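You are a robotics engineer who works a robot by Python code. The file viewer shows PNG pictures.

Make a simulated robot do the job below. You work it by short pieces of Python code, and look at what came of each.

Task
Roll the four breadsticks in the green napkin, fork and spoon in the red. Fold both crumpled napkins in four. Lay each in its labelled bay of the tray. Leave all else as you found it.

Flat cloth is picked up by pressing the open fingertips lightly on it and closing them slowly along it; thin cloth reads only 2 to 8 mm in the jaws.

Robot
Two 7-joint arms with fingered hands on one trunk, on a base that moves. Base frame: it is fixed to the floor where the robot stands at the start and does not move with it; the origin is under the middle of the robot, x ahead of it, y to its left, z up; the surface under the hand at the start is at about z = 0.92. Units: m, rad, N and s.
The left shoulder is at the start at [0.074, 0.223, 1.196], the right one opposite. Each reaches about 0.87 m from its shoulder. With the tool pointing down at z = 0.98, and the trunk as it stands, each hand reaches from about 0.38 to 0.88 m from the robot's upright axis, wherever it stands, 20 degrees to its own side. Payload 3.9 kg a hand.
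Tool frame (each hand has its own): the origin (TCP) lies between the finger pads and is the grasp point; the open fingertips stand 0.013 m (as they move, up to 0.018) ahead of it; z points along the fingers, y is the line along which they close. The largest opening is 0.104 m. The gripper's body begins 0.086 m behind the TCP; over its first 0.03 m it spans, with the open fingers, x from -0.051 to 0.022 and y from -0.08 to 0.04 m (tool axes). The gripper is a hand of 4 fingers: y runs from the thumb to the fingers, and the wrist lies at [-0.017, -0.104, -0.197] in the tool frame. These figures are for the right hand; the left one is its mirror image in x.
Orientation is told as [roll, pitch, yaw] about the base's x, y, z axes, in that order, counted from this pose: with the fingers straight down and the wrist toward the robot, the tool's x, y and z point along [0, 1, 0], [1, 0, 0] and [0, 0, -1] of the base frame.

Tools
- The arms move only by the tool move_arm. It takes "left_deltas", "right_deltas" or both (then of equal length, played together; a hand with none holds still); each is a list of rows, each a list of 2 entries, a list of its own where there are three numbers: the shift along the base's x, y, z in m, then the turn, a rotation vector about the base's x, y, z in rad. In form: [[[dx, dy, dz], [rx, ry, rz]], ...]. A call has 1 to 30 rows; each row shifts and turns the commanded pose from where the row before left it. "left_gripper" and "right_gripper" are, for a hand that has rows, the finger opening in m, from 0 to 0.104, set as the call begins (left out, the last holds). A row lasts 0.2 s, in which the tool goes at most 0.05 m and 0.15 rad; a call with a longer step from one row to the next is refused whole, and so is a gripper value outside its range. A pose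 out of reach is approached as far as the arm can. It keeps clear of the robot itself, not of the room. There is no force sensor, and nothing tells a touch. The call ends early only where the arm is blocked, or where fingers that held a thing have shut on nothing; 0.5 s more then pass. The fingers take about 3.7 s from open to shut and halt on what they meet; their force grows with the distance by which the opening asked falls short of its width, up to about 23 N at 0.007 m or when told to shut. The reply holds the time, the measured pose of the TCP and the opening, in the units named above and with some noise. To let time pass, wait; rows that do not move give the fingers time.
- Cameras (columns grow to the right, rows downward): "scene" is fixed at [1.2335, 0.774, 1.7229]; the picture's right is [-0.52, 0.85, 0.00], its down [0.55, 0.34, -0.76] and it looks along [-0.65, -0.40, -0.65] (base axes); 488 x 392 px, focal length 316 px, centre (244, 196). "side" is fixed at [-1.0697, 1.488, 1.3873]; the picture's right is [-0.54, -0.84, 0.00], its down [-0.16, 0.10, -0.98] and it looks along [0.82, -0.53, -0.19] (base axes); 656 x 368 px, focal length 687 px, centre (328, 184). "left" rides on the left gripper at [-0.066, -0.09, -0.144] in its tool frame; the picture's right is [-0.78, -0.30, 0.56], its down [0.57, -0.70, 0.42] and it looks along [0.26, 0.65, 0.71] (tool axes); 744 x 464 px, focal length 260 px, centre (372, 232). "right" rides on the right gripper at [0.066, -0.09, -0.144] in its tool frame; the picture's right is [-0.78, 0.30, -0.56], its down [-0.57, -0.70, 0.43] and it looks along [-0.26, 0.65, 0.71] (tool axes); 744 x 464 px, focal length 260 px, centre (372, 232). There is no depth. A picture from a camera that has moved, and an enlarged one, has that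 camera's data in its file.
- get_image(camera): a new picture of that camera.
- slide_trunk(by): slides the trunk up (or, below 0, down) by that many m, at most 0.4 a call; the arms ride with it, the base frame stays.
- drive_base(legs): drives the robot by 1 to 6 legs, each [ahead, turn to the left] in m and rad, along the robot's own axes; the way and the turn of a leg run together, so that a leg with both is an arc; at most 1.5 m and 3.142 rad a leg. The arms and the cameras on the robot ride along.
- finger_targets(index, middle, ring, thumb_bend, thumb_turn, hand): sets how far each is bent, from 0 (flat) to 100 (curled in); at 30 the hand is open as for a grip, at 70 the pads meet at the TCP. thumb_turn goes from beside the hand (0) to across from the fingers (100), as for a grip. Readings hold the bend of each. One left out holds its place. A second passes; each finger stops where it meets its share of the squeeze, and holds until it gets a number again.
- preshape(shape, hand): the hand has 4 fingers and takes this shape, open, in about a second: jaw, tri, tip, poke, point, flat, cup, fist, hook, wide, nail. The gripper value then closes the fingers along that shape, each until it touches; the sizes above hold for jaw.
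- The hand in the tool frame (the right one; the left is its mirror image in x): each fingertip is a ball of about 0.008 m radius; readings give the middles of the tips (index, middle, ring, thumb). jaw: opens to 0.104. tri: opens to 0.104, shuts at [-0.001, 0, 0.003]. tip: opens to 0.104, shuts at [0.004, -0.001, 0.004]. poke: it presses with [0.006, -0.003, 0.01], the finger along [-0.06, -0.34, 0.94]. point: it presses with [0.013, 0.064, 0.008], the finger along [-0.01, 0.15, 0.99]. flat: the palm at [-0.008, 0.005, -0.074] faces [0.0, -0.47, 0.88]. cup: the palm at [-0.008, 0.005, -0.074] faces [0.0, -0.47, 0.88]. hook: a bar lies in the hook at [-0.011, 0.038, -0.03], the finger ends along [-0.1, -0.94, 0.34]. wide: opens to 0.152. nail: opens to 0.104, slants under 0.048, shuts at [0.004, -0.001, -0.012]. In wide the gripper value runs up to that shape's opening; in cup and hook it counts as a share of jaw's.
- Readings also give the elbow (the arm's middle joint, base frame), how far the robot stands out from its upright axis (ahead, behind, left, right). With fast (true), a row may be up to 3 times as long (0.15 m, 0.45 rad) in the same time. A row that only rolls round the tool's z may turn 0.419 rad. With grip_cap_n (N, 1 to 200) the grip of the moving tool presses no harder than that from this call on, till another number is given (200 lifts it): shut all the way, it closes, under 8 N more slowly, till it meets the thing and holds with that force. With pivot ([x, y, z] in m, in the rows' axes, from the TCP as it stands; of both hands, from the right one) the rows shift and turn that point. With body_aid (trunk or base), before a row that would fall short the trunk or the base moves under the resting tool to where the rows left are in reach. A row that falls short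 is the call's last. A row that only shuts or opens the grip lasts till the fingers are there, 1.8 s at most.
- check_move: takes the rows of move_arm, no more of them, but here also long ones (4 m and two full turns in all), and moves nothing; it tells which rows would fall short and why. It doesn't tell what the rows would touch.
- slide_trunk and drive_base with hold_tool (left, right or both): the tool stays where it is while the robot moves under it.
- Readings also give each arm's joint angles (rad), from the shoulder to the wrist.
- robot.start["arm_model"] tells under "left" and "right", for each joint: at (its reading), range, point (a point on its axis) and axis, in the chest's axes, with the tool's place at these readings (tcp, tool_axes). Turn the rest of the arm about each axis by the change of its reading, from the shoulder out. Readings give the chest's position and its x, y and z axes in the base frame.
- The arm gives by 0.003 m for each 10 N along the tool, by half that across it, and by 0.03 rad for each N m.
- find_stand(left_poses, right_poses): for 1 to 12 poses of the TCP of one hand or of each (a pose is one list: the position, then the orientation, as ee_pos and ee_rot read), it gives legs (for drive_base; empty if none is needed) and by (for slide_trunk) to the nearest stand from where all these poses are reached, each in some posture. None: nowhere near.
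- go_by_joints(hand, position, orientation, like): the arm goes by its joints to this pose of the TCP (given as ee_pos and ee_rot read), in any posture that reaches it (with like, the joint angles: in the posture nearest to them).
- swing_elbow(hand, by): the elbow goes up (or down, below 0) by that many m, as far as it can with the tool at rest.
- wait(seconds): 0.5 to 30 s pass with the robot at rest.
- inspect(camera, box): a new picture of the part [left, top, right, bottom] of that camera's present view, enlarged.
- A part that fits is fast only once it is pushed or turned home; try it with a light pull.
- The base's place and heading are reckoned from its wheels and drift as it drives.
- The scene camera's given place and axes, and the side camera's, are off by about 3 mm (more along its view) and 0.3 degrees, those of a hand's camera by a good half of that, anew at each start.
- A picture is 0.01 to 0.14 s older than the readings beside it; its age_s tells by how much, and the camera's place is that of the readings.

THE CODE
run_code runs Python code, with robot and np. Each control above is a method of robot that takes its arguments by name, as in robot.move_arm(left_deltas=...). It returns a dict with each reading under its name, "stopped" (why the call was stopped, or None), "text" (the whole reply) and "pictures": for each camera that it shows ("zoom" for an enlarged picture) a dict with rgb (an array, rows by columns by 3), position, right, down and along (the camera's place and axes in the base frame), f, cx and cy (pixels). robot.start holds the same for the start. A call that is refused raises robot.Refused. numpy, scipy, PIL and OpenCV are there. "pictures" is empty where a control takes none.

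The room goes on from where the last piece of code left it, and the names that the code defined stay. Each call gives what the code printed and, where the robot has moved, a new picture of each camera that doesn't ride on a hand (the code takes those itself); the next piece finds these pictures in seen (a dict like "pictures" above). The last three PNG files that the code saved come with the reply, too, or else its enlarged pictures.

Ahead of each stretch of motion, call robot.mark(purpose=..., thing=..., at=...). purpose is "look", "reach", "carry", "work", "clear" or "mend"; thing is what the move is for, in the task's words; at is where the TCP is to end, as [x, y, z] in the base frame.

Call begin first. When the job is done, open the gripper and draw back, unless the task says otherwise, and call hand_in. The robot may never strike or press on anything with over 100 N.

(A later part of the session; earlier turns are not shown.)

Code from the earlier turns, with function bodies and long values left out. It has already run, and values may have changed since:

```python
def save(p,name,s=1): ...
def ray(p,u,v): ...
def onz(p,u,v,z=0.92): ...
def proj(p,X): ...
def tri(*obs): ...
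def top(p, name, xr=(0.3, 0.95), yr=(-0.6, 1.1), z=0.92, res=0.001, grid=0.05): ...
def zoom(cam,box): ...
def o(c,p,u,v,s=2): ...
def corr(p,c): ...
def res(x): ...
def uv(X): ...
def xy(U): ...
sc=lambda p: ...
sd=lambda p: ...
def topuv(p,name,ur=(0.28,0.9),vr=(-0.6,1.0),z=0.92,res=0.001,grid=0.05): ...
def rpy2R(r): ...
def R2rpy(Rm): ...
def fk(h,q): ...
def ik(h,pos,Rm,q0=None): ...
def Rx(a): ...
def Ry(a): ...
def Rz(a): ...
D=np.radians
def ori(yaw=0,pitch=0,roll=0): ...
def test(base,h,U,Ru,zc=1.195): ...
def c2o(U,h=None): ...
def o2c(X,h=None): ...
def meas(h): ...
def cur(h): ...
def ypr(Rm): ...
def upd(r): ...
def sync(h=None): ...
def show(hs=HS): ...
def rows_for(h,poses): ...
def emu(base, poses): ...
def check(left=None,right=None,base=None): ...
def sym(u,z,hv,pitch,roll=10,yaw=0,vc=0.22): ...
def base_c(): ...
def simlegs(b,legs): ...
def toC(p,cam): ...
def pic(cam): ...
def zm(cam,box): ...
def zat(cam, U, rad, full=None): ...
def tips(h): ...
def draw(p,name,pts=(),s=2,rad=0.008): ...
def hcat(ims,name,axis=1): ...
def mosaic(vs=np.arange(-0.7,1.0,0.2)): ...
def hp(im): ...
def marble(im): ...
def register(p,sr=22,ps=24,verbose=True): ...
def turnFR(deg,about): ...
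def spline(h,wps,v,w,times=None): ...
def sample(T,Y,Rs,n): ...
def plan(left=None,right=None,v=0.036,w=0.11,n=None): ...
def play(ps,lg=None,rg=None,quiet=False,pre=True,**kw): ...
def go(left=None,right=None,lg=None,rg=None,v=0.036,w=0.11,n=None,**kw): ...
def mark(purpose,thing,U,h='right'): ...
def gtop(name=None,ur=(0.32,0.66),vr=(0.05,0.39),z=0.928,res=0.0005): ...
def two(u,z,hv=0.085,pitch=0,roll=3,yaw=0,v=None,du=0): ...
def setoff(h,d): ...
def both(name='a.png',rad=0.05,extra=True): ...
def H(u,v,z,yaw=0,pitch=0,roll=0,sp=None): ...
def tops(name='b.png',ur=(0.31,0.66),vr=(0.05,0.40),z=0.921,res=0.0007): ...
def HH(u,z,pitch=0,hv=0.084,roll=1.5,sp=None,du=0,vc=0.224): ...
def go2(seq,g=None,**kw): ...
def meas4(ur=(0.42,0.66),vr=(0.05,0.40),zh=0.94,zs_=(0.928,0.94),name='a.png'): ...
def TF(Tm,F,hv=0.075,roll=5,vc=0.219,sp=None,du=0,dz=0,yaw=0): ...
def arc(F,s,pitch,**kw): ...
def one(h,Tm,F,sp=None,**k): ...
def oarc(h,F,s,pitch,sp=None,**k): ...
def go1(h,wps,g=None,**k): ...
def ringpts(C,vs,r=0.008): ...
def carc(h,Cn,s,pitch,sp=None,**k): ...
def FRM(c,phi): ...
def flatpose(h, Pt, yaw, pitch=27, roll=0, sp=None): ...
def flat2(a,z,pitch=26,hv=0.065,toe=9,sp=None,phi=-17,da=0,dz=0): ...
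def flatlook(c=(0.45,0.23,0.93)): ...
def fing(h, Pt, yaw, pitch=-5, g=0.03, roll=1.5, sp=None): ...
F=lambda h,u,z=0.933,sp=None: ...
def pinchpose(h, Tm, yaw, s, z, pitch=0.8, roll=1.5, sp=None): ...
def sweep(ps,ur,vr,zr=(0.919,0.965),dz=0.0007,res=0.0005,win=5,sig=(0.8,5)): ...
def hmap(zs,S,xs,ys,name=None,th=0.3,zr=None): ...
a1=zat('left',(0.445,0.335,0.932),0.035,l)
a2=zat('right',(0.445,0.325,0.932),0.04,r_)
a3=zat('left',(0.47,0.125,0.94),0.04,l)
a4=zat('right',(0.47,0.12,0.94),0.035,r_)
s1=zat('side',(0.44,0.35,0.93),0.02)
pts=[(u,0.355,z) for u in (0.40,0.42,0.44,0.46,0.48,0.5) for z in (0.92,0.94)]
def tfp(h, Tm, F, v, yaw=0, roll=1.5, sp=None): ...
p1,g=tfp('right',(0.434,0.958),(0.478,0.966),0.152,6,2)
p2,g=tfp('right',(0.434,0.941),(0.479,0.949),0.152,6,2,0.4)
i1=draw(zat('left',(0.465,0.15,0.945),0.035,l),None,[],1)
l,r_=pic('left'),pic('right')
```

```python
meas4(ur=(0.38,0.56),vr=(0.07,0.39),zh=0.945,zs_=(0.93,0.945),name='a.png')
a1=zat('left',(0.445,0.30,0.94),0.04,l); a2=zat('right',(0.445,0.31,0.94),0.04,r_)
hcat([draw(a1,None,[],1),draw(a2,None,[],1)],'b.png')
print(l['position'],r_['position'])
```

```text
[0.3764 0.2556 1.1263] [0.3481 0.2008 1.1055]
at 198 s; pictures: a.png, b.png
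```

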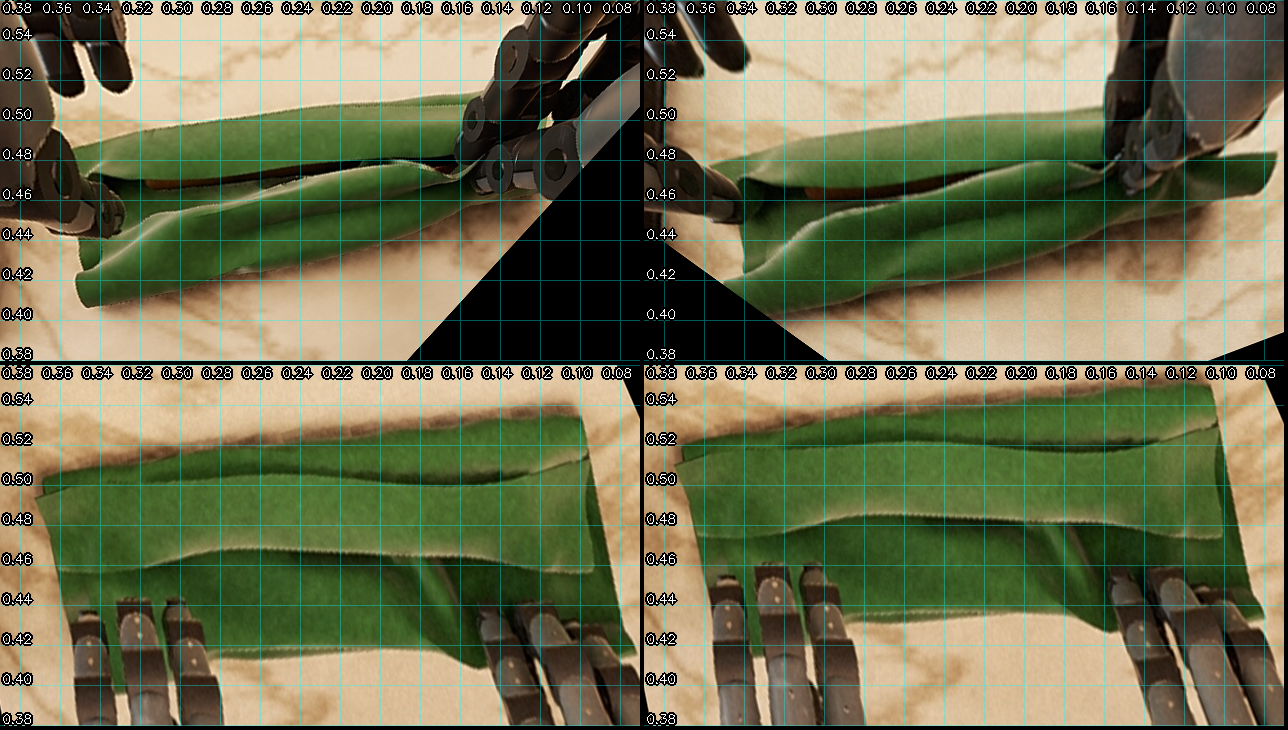

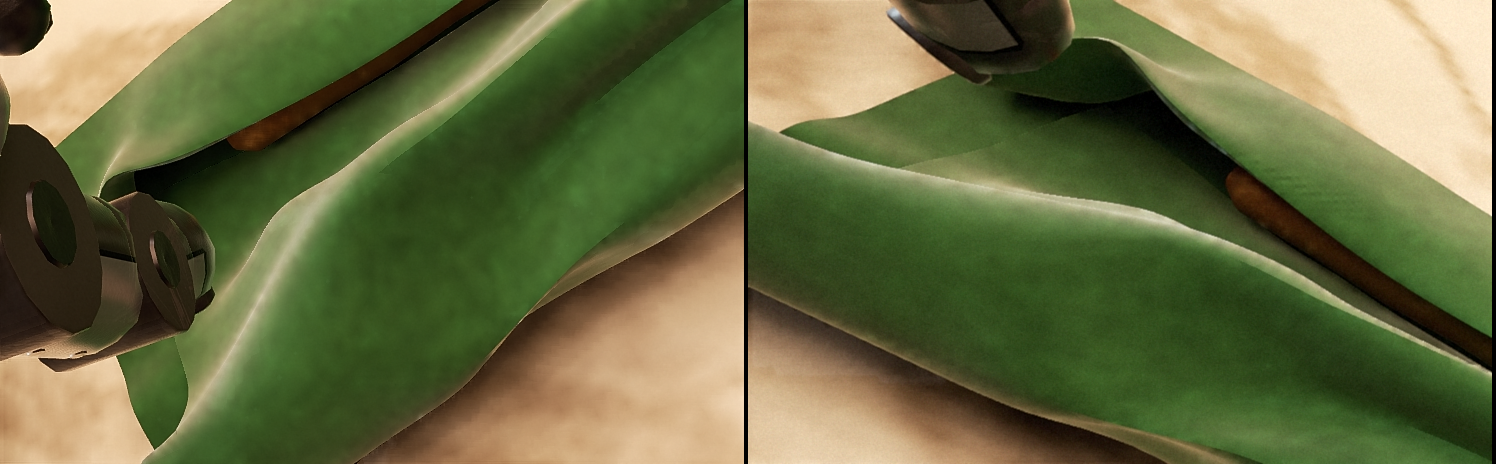

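```python
mark('reach','green napkin',(0.445,0.306,0.948),'left')
p1,g=tfp('left',(0.423,0.964),(0.464,0.964),0.309,9,4.5)
p2,g=tfp('left',(0.423,0.9445),(0.464,0.9445),0.306,9,4.5,0.4)
go([p1,p2],None,lg=g,v=0.022)
l,r_=pic('left'),pic('right')
i1=draw(zat('right',(0.445,0.305,0.945),0.035,r_),None,[],1)
go([H(0.445,0.306,0.9485,9,1,-4.5)],None,lg=0.0,n=5,grip_cap_n=20)
l,r_=pic('left'),pic('right')
hcat([hcat([i1,draw(zat('right',(0.445,0.305,0.945),0.035,r_),None,[],1)],None),hcat([draw(l,None,[],1),draw(r_,None,[],1)],None)],'a.png',0)
```

```text
left t=199.1 [0.4426 0.3059 0.9475] [ 8.7  0.9 -4.4] err [-0.8 -0.1 -0.5] w 0.0249 bend [60.0, 61.0, 60.0, 61.0, 100.0] q [ 0.74  0.82 -0.94  2.15  0.46 -1.56  1.41] elb [0.17 0.62 1.06]
left t=201.9 [0.4441 0.3067 0.949 ] [ 9.1  0.9 -4.5] err [-0.9  0.7  0.5] w 0.0 bend [68.0, 70.0, 72.0, 70.0, 100.0] q [ 0.76  0.83 -0.94  2.15  0.47 -1.56  1.43] elb [0.17 0.63 1.07]
at 202 s; pictures: scene, side, a.png
```

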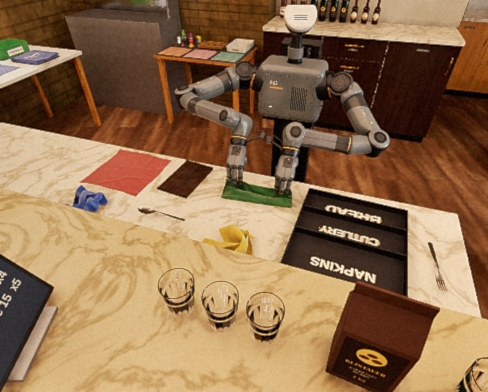

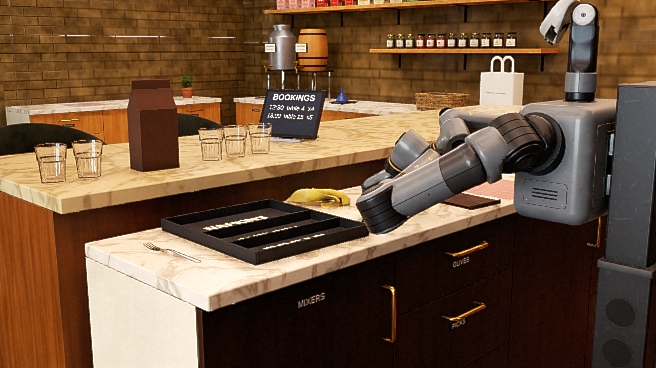

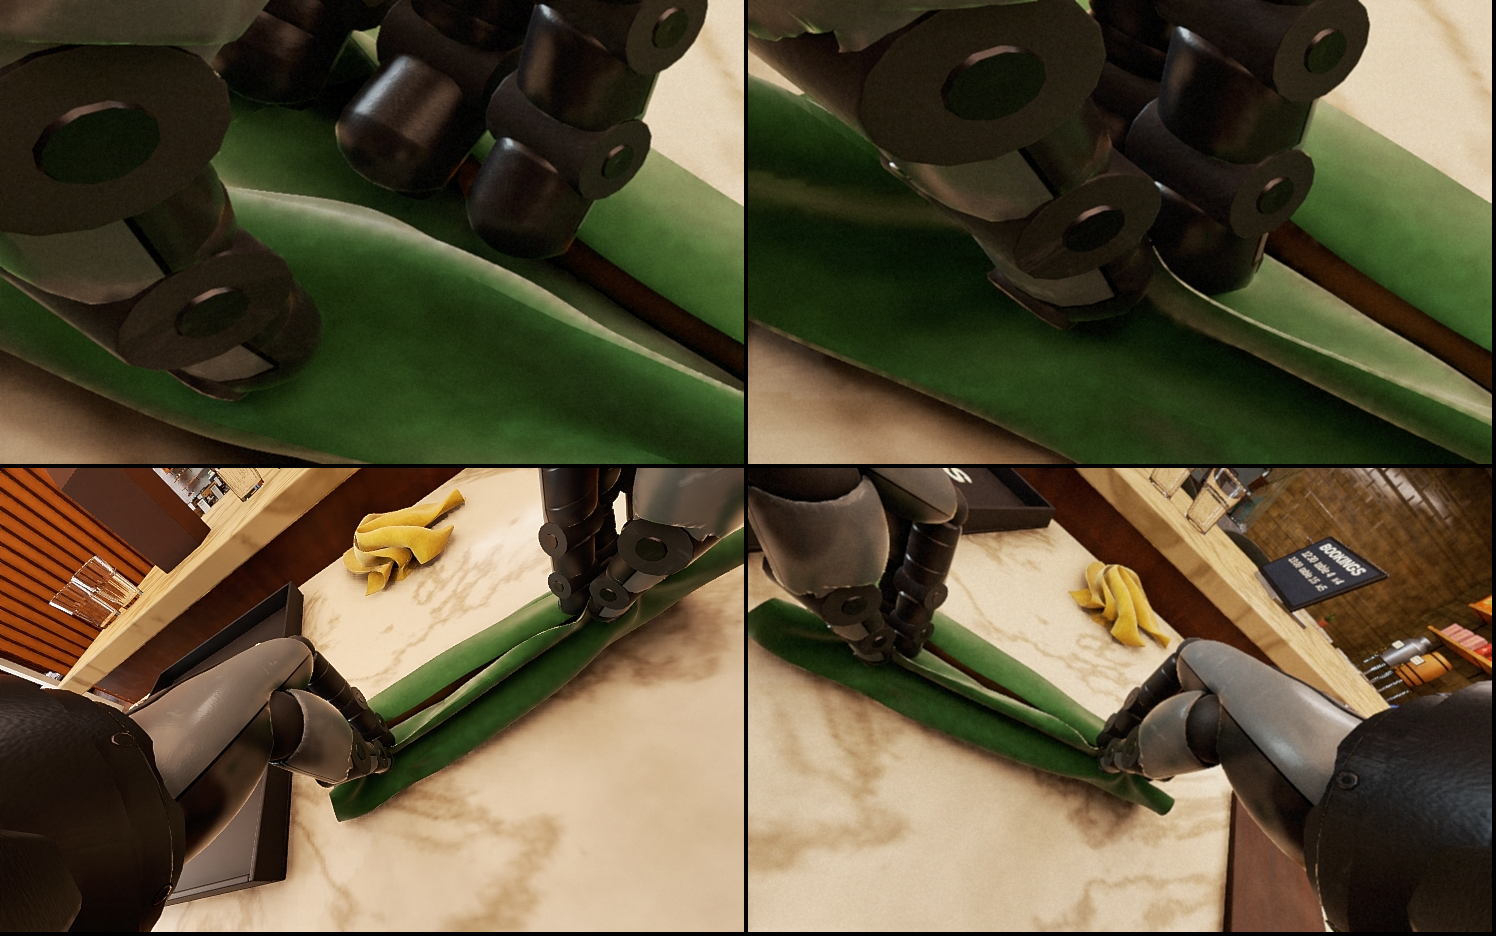

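```python
mark('work','green napkin',(0.455,0.147,1.003),'right')
go([H(0.437,0.306,0.975,8,6,-4.5),H(0.436,0.306,1.003,7,10,-4.5)],[H(0.456,0.148,0.985,6,9,3),H(0.455,0.147,1.003,6,10,3.5)],v=0.014)
both()
```

```text
left t=203.1 [0.4351 0.3057 1.0035] [ 7.1 10.  -4.6] err [-0.9 -0.3  0.5] w 0.0 bend [68.0, 70.0, 72.0, 70.0, 100.0] q [ 0.77  0.88 -0.92  2.28  0.37 -1.6   1.43] elb [0.17 0.64 1.08]
right t=203.1 [0.4546 0.1472 1.0028] [5.9 9.9 3.4] err [-0.4  0.2 -0.2] w 0.0 bend [67.0, 70.0, 72.0, 70.0, 100.0] q [ 1.01  1.1  -0.85  2.02 -2.31  1.23 -2.08] elb [ 0.18 -0.2   1.17]
at 204 s; pictures: scene, side, a.png, b.png
```

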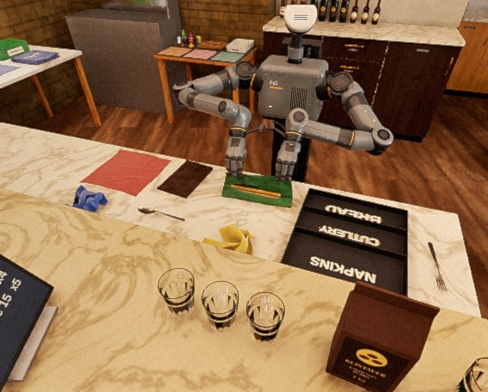

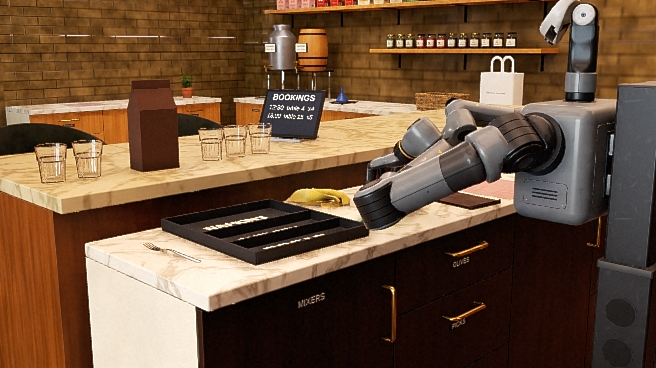

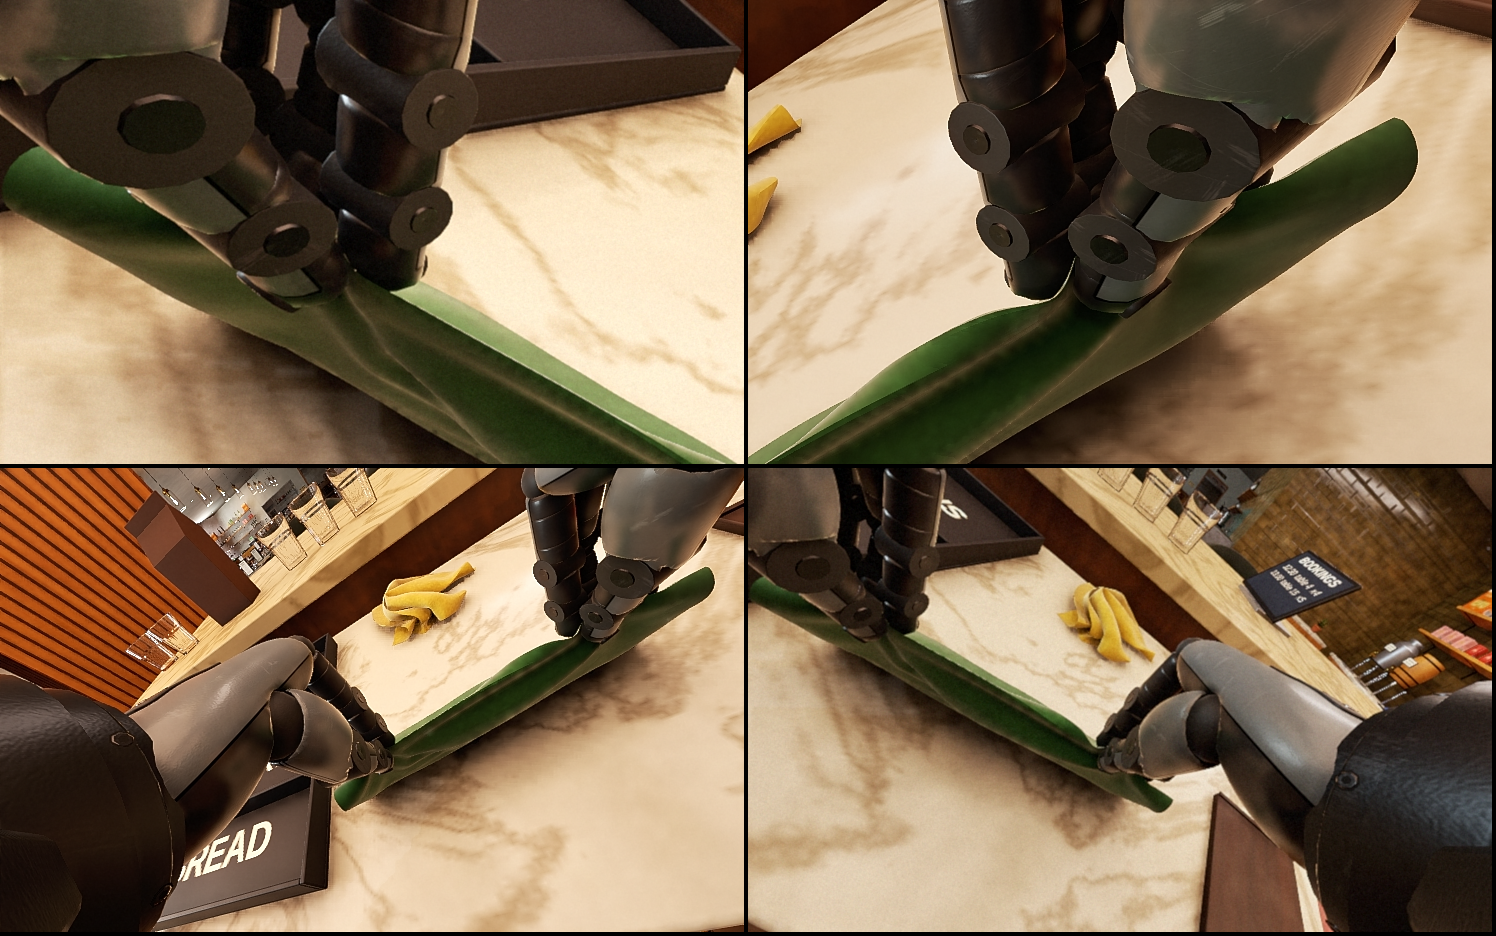

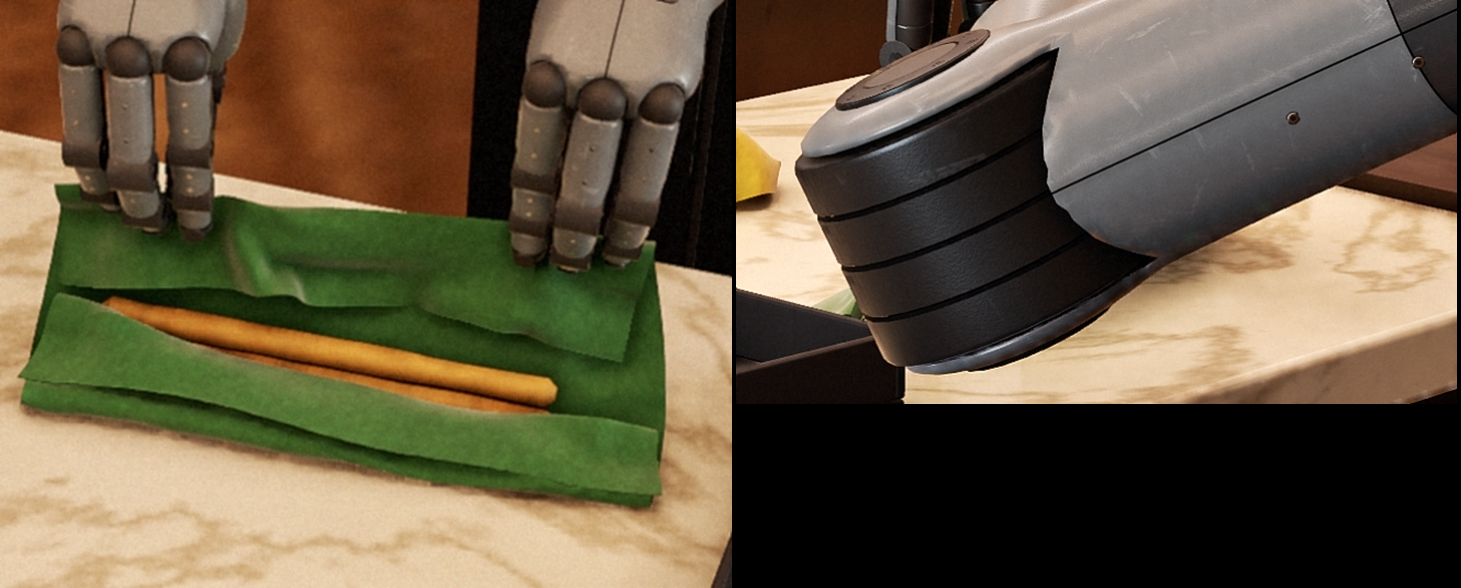

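```python
mark('work','green napkin',(0.548,0.150,1.014),'right')
go([H(0.468,0.308,1.021,7,14,-4.5),H(0.520,0.312,1.014,7,18,-4.5)],[H(0.490,0.149,1.022,6,14,3.5),H(0.546,0.154,1.015,6,18,3.5)],v=0.014)
both()
```

```text
left t=206.3 [0.5192 0.312  1.0149] [ 7.2 17.9 -4.7] err [-0.8 -0.   0.9] w 0.0 bend [68.0, 70.0, 72.0, 70.0, 100.0] q [ 0.85  0.84 -0.95  2.04  0.27 -1.4   1.38] elb [0.19 0.62 1.09]
right t=206.3 [0.5456 0.1544 1.0145] [ 6.  17.8  3.5] err [-0.4  0.4 -0.5] w 0.0 bend [67.0, 70.0, 72.0, 70.0, 100.0] q [ 1.06  0.97 -0.87  1.76 -2.44  1.08 -2.17] elb [ 0.2  -0.17  1.16]
at 208 s; pictures: scene, side, a.png, b.png
```

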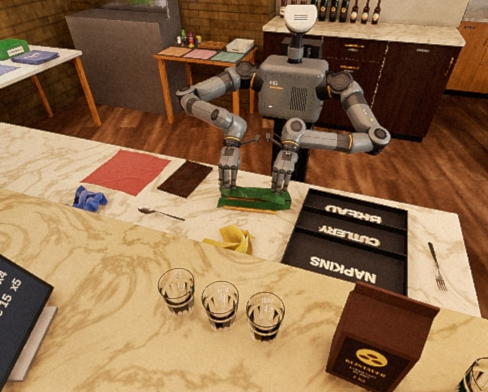

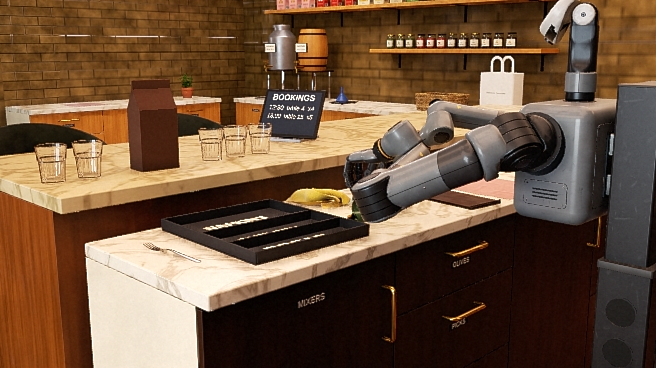

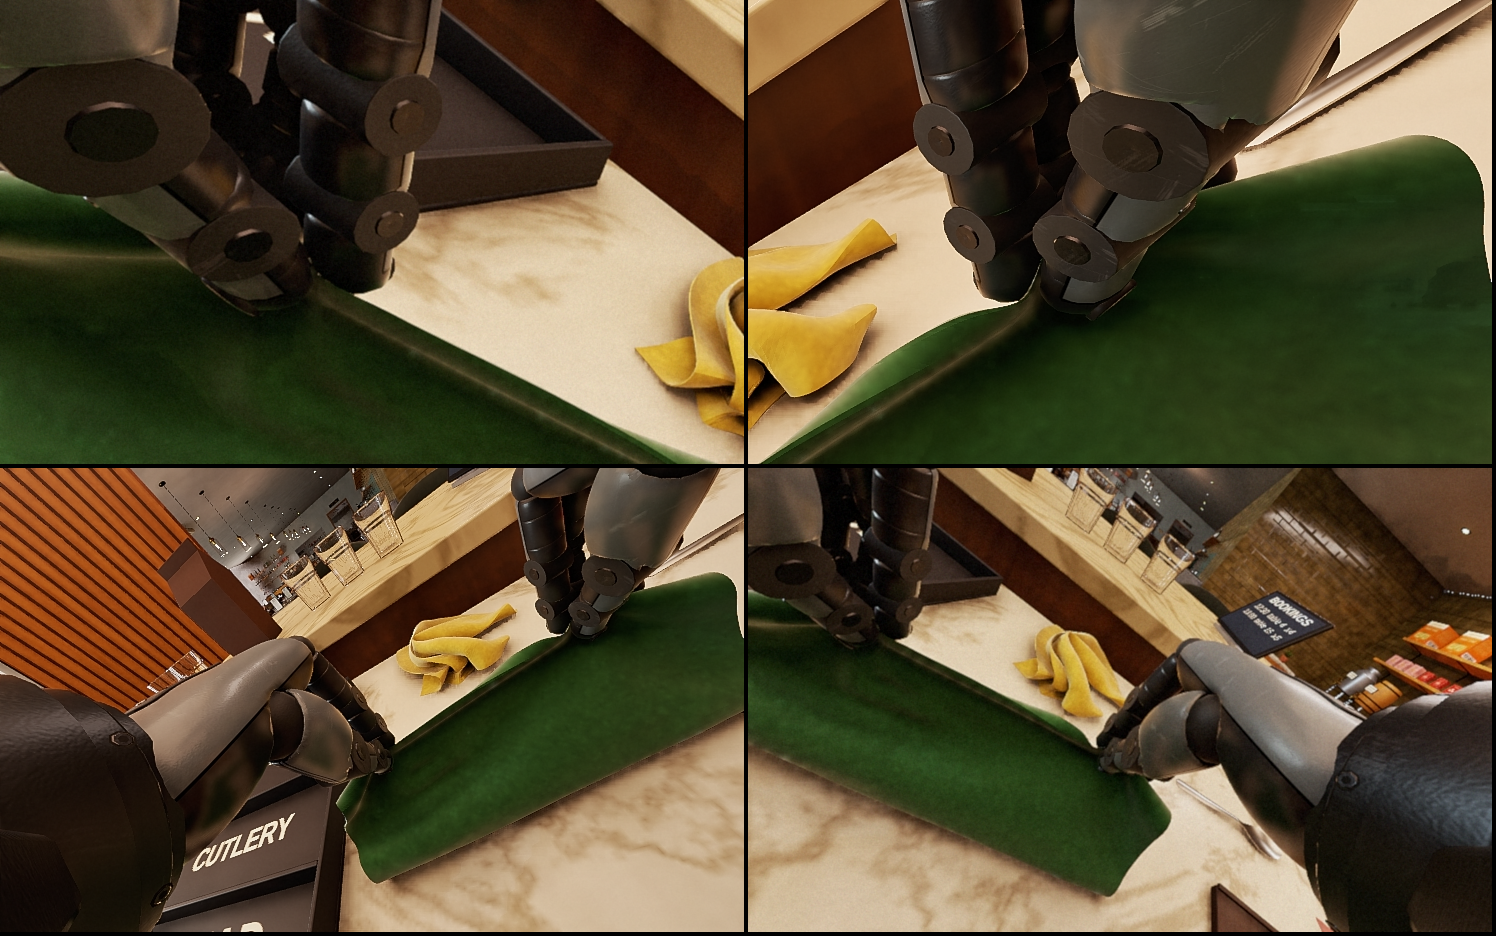

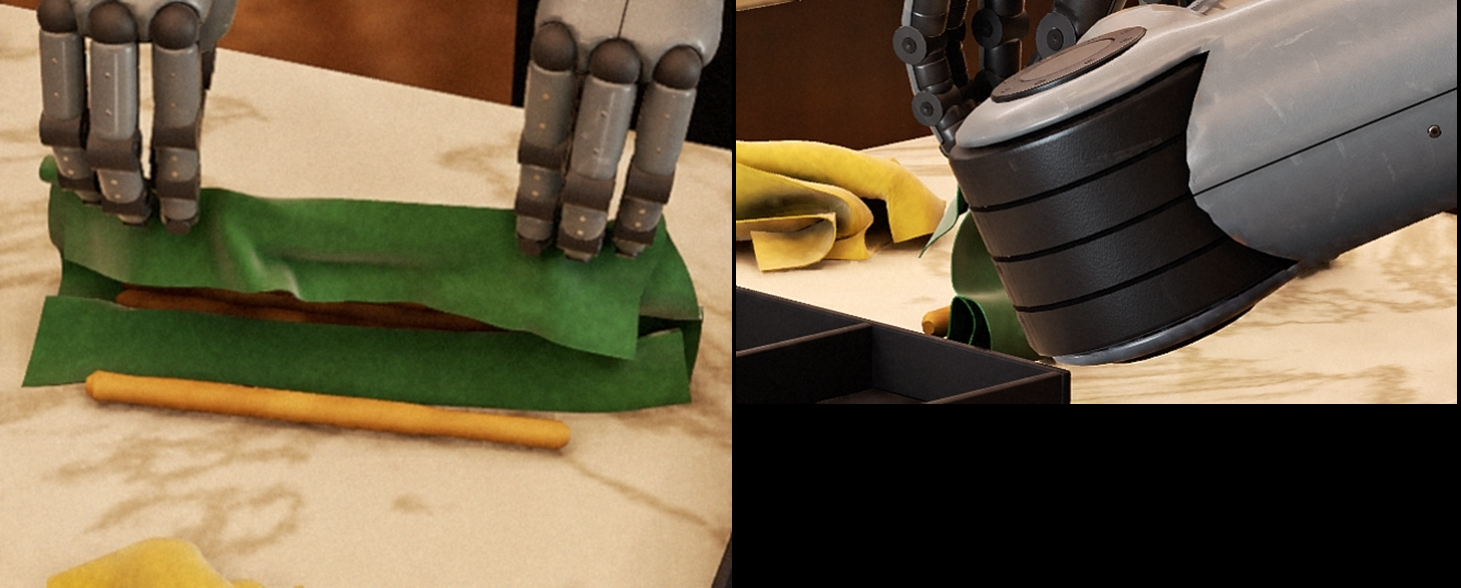

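```python
meas4(ur=(0.44,0.62),vr=(0.07,0.39),zh=0.93,zs_=(0.926,0.945),name='a.png')
s1=zat('side',(0.53,0.35,0.95),0.03)
pts=[(u,0.365,z) for u in (0.48,0.5,0.52,0.54,0.56) for z in (0.92,0.94,0.96,0.98,1.0)]
hcat([draw(s1,None,pts,1.5,0.0005),draw(zat('scene',(0.53,0.33,0.95),0.05),None,[],1.2)],'b.png')
```

```text
at 211 s; pictures: a.png, b.png
```

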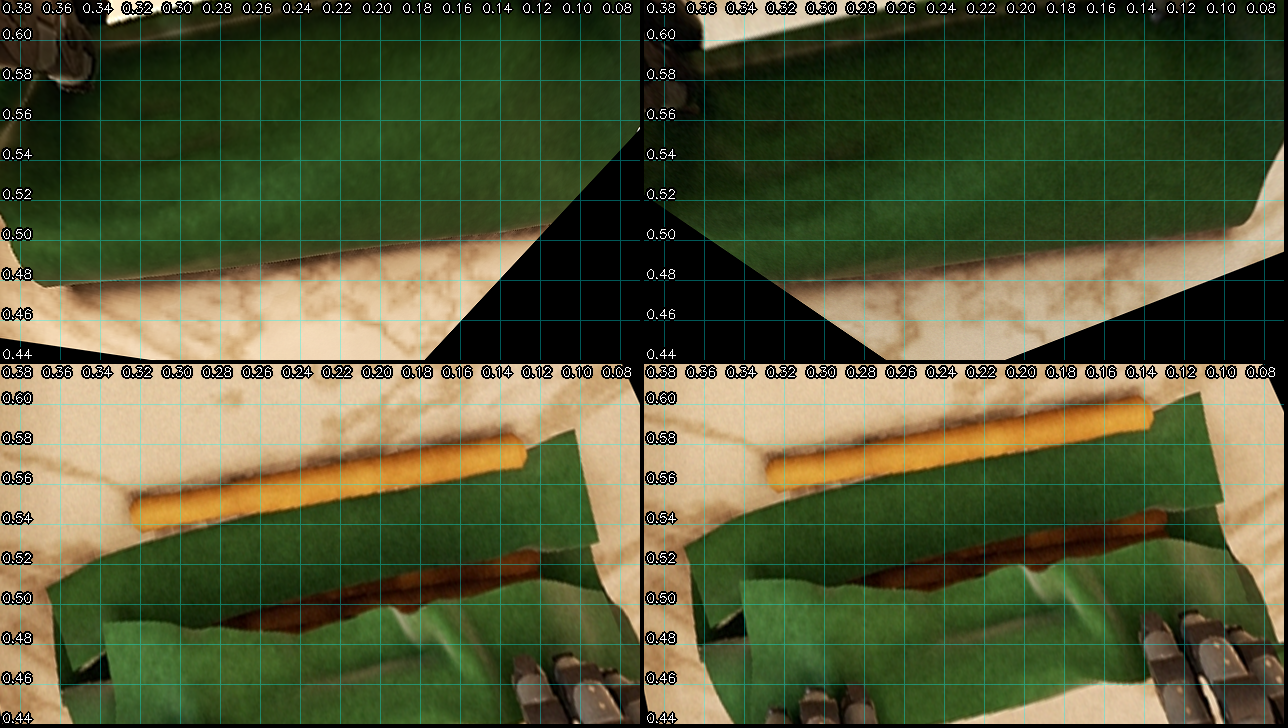

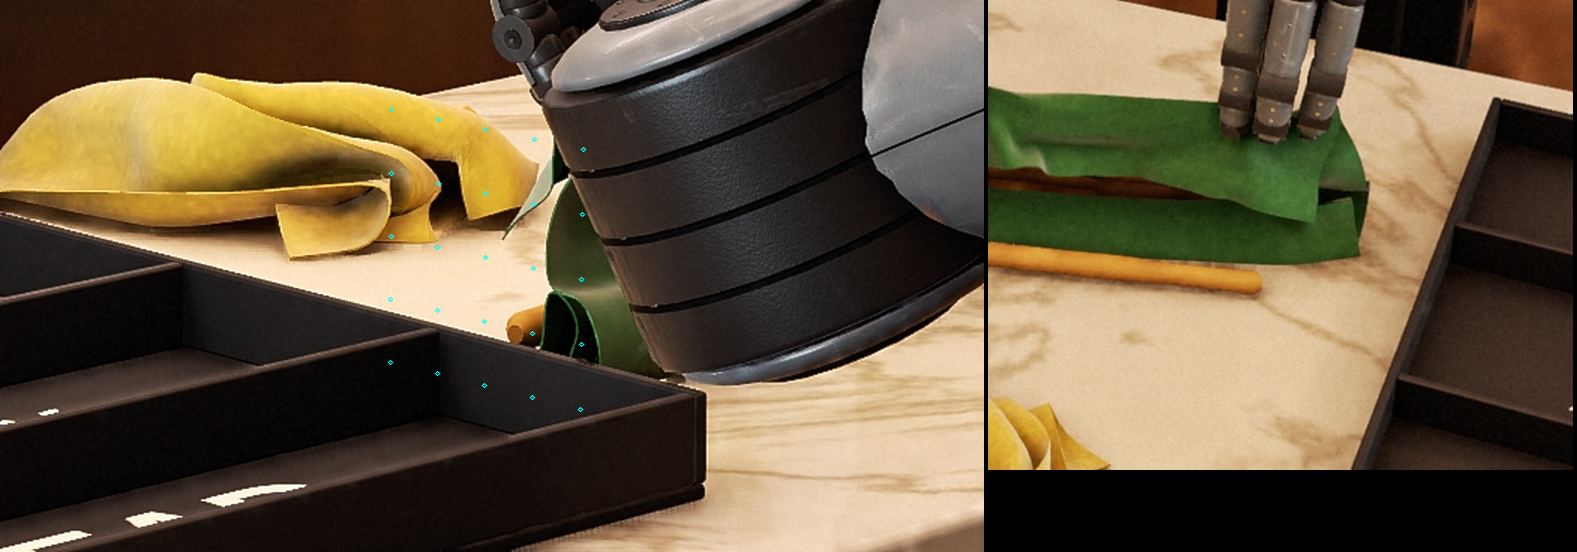

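```python
mark('mend','green napkin',(0.416,0.143,0.945),'right')
go([H(0.478,0.308,1.014,7,10,-4.5),H(0.428,0.302,0.988,7,4,-4.5),H(0.397,0.299,0.945,7,0,-4.5)],[H(0.500,0.151,1.014,7,10,3.5),H(0.448,0.146,0.988,7,4,3.5),H(0.416,0.143,0.945,7,0,3.5)],v=0.02)
go2([(H(0.396,0.299,0.946,7,0,-4.5),H(0.415,0.143,0.946,7,0,3.5))],g=0.02,n=2,quiet=True)
go2([(H(0.398,0.302,0.975,7,0,-4.5),H(0.418,0.143,0.975,7,0,3.5)),(H(0.45,0.36,1.0,8,0,-4),H(0.50,0.16,1.0,9,0,2))],g=0.03,v=0.03)
both()
meas4(ur=(0.37,0.61),vr=(0.07,0.39),zh=0.927,zs_=(0.927,0.945),name='c.png')
```

```text
left t=213.5 [0.396  0.2991 0.9455] [ 7.1  0.1 -4.5] err [-1.   0.1  0.5] w 0.0 bend [68.0, 70.0, 72.0, 70.0, 100.0] q [ 0.7   0.87 -0.97  2.3   0.44 -1.61  1.47] elb [0.15 0.64 1.06]
right t=213.5 [0.4154 0.1433 0.9449] [ 6.9 -0.3  3.7] err [-0.6  0.3 -0.1] w 0.0 bend [67.0, 70.0, 72.0, 70.0, 100.0] q [ 0.95  1.09 -0.91  2.01 -2.23  1.23 -2.12] elb [ 0.17 -0.2   1.15]
left t=216.2 [0.4487 0.3607 1.0007] [ 7.9 -0.3 -3.9] err [-1.3  0.7  0.7] w 0.0319 bend [59.0, 59.0, 59.0, 58.0, 100.0] q [ 0.74  0.97 -0.75  2.22  0.66 -1.58  1.29] elb [0.15 0.66 1.09]
right t=216.2 [0.5    0.1612 0.9992] [ 8.8 -0.5  2. ] err [ 0.   1.2 -0.8] w 0.0312 bend [59.0, 59.0, 59.0, 58.0, 100.0] q [ 1.12  0.92 -0.88  1.67 -2.14  1.27 -2.35] elb [ 0.22 -0.16  1.16]
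at 216 s; pictures: scene, side, a.png, b.png, c.png
```

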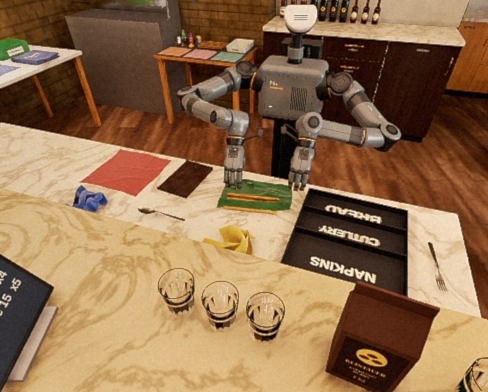

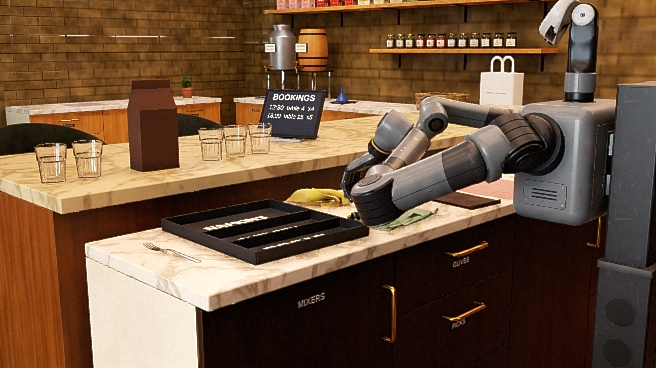

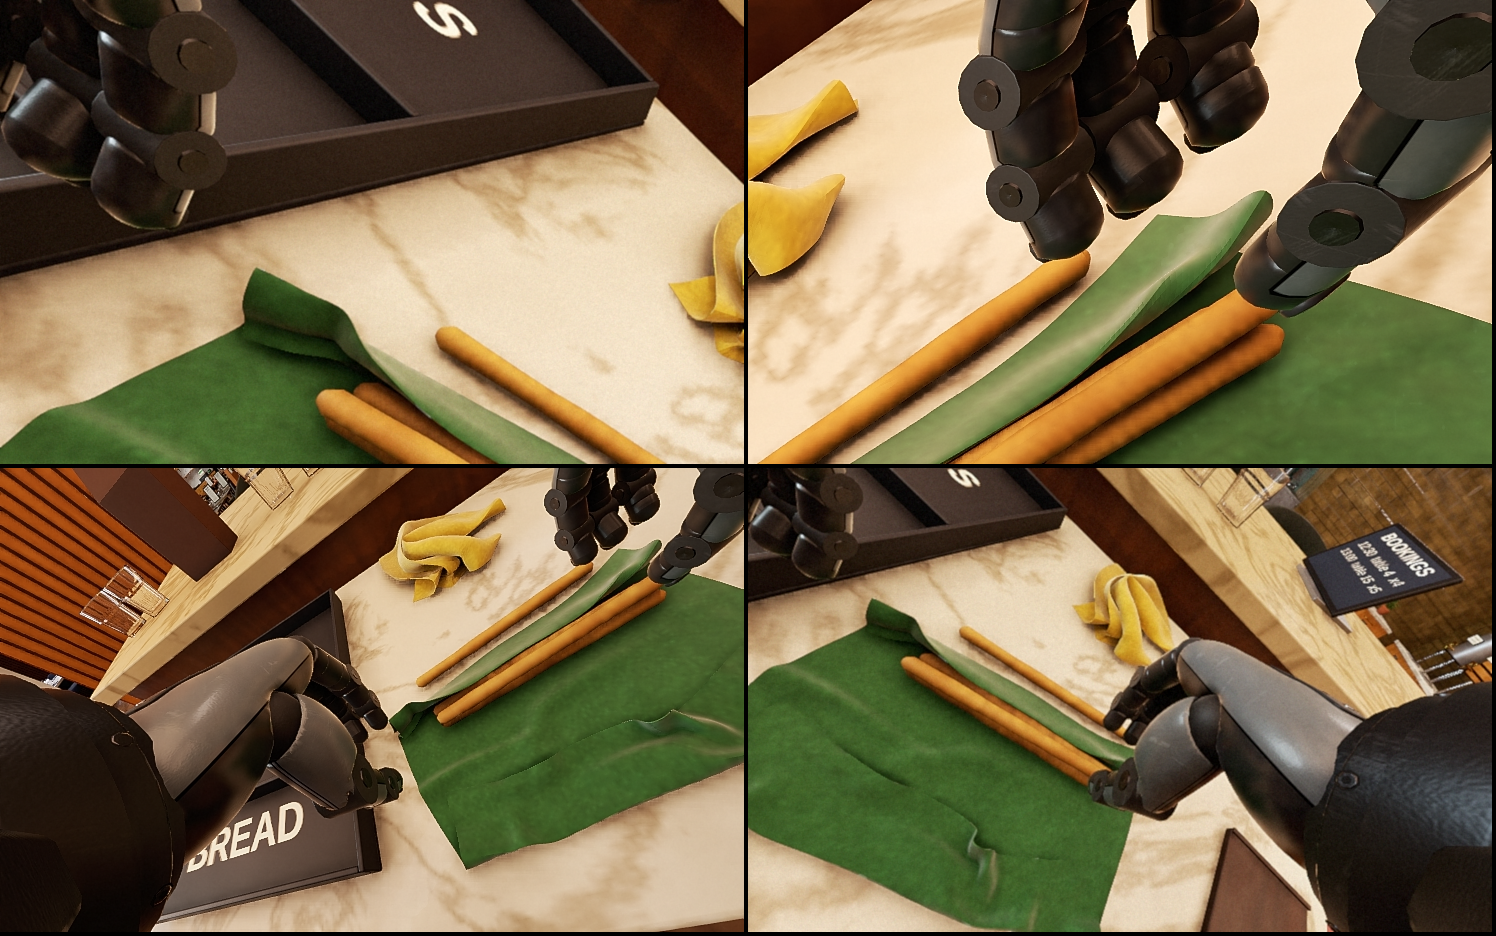

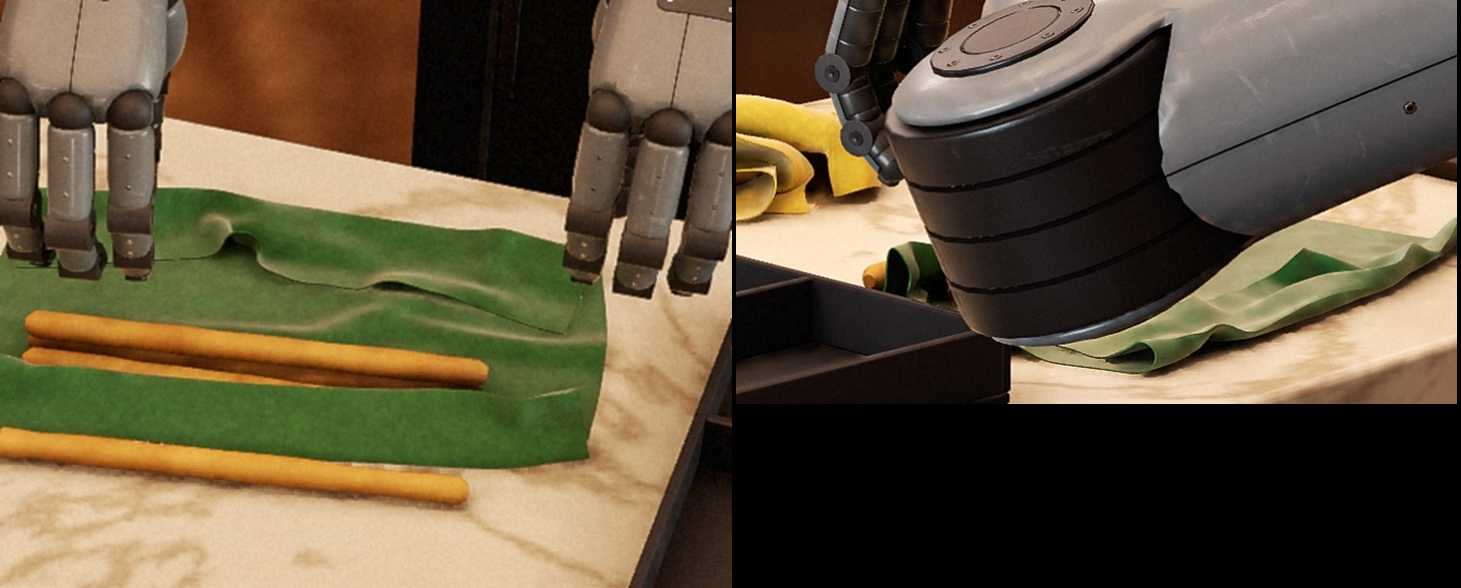

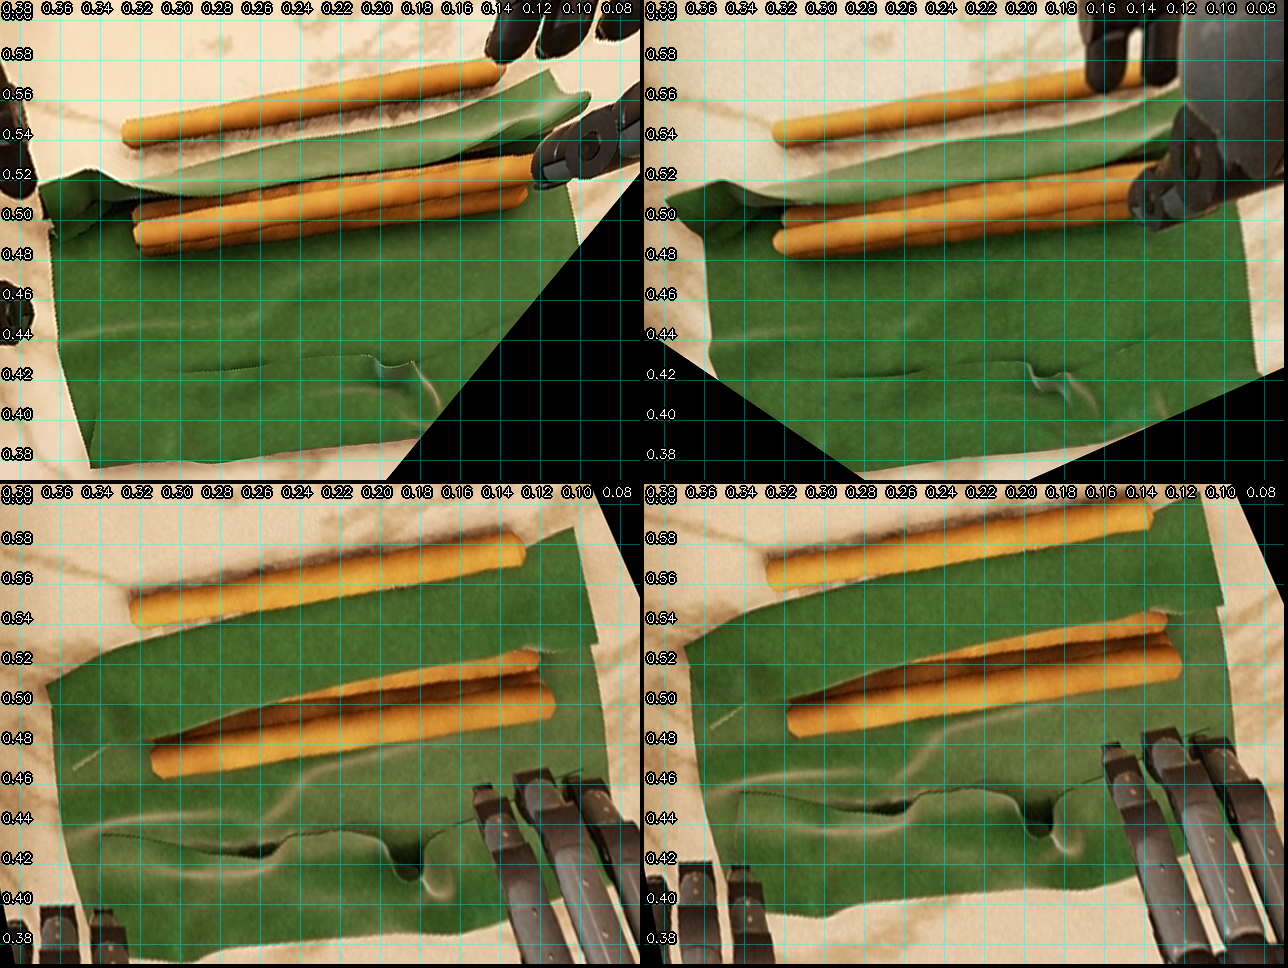

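```python
mark('mend','breadstick',(0.583,0.226,0.933),'right')
go(None,[H(0.553,0.215,0.982,9,-3,2),H(0.567,0.223,0.956,9,-3,2),H(0.573,0.224,0.939,9,-2,1.5,0.4),H(0.584,0.226,0.9332,9,0,1.5,0.25)],rg=0.027,v=0.028)
l,r_=pic('left'),pic('right')
i1=draw(zat('left',(0.575,0.225,0.93),0.04,l),None,[],1)
go(None,[H(0.584,0.226,0.9332,9,0,1.5)],rg=0.0,n=4,grip_cap_n=8)
l,r_=pic('left'),pic('right')
hcat([hcat([i1,draw(zat('left',(0.575,0.225,0.93),0.04,l),None,[],1)],None),hcat([draw(l,None,[],1),draw(r_,None,[],1)],None)],'a.png',0)
```

```text
right t=217.8 [0.5815 0.2275 0.9425] [ 9.1 -0.2  1.7] err [-2.5  1.5  9.3] w 0.0302 bend [60.0, 60.0, 60.0, 58.0, 100.0] q [ 1.23  0.57 -0.99  1.15 -2.22  1.11 -2.46] elb [ 0.26 -0.06  1.15]
right t=223.5 [0.5811 0.2279 0.9422] [ 9.1 -0.3  1.4] err [-2.9  1.9  9. ] w 0.0101 bend [71.0, 71.0, 71.0, 60.0, 100.0] q [ 1.23  0.56 -0.99  1.15 -2.23  1.11 -2.46] elb [ 0.26 -0.06  1.15]
at 224 s; pictures: scene, side, a.png
```

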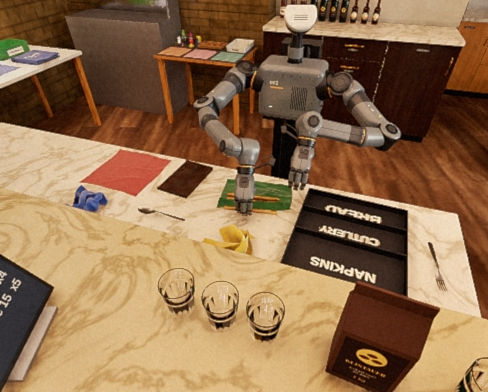

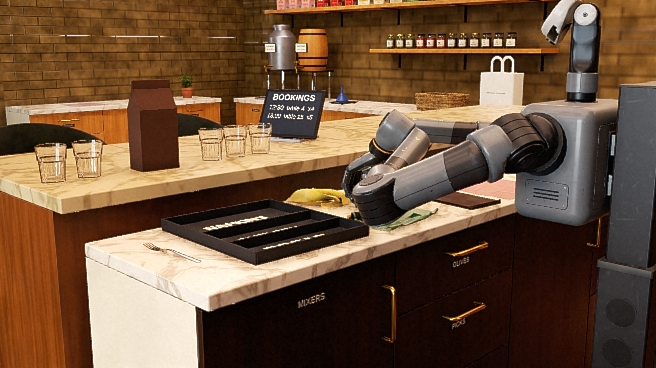

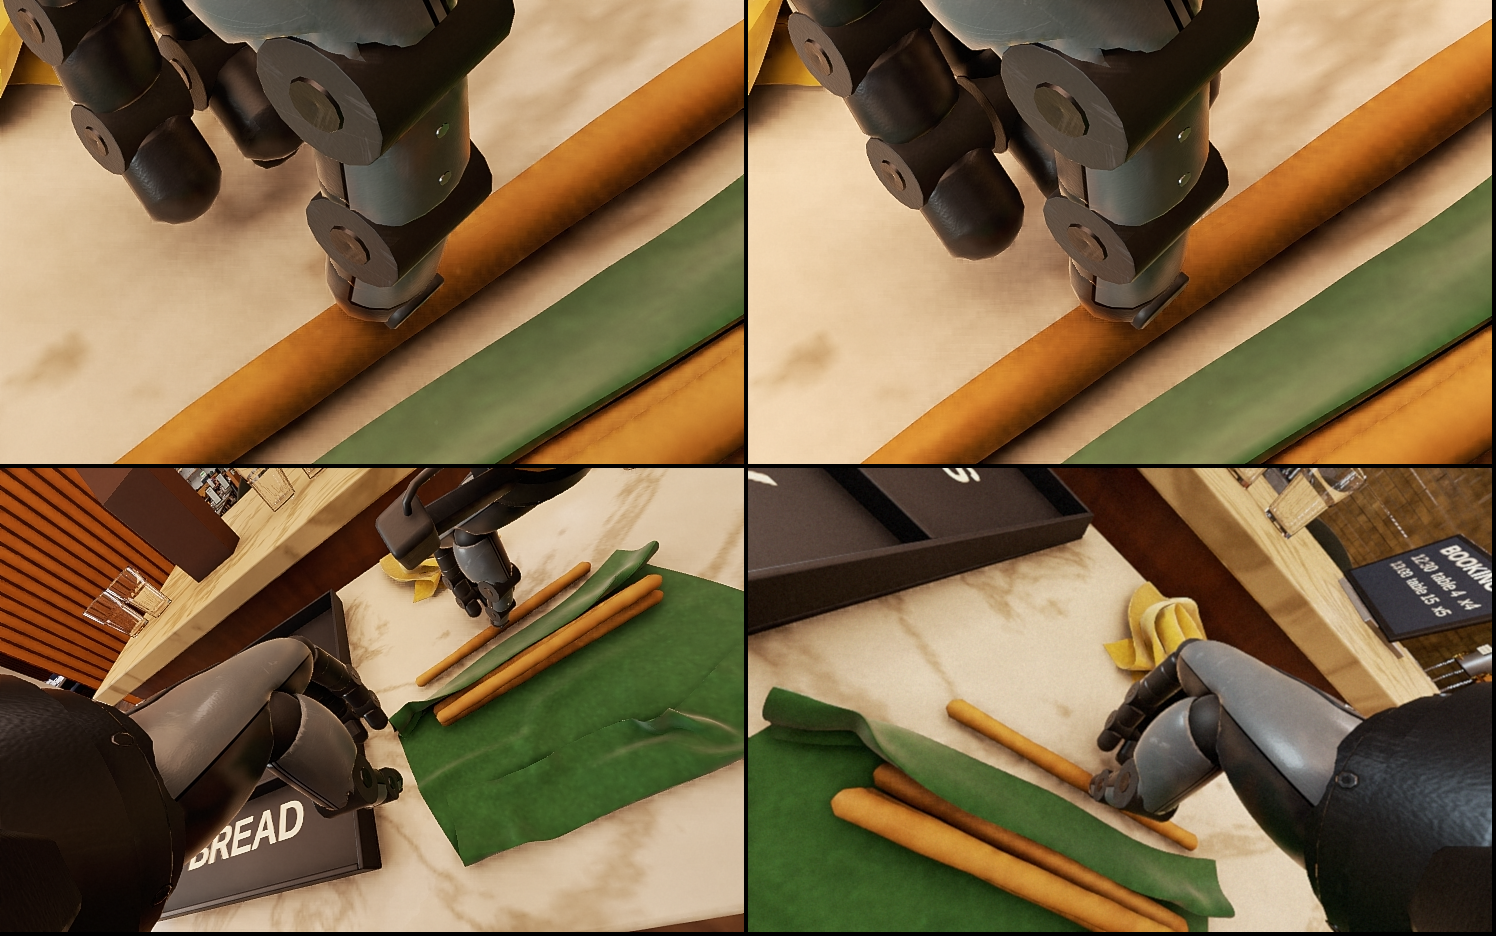

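```python
go1('right',[H(0.582,0.226,0.948,9,-1,1.5),H(0.570,0.224,0.947,9,-2,1.5)],g=0.028,n=4,quiet=True)
go1('right',[H(0.5695,0.224,0.934,9,-1,1.5)],n=3)
print(np.round(tips('right'),4))
l,r_=pic('left'),pic('right')
hcat([draw(zat('left',(0.565,0.225,0.93),0.04,l),None,[],1),draw(zat('right',(0.56,0.235,0.93),0.04,r_),None,[],1)],'a.png')
```

```text
right t=227.8 [0.5696 0.2243 0.9343] [ 9.1 -1.1  1.6] err [0.1 0.3 0.3] w 0.027 bend [59.0, 59.0, 59.0, 59.0, 100.0] q [ 1.19  0.59 -0.98  1.22 -2.25  1.13 -2.44] elb [ 0.25 -0.07  1.14]
[[0.5892 0.2368 0.9301]
 [0.5929 0.2172 0.9292]
 [0.5954 0.1978 0.933 ]
 [0.5462 0.221  0.9314]]
at 228 s; pictures: scene, side, a.png
```

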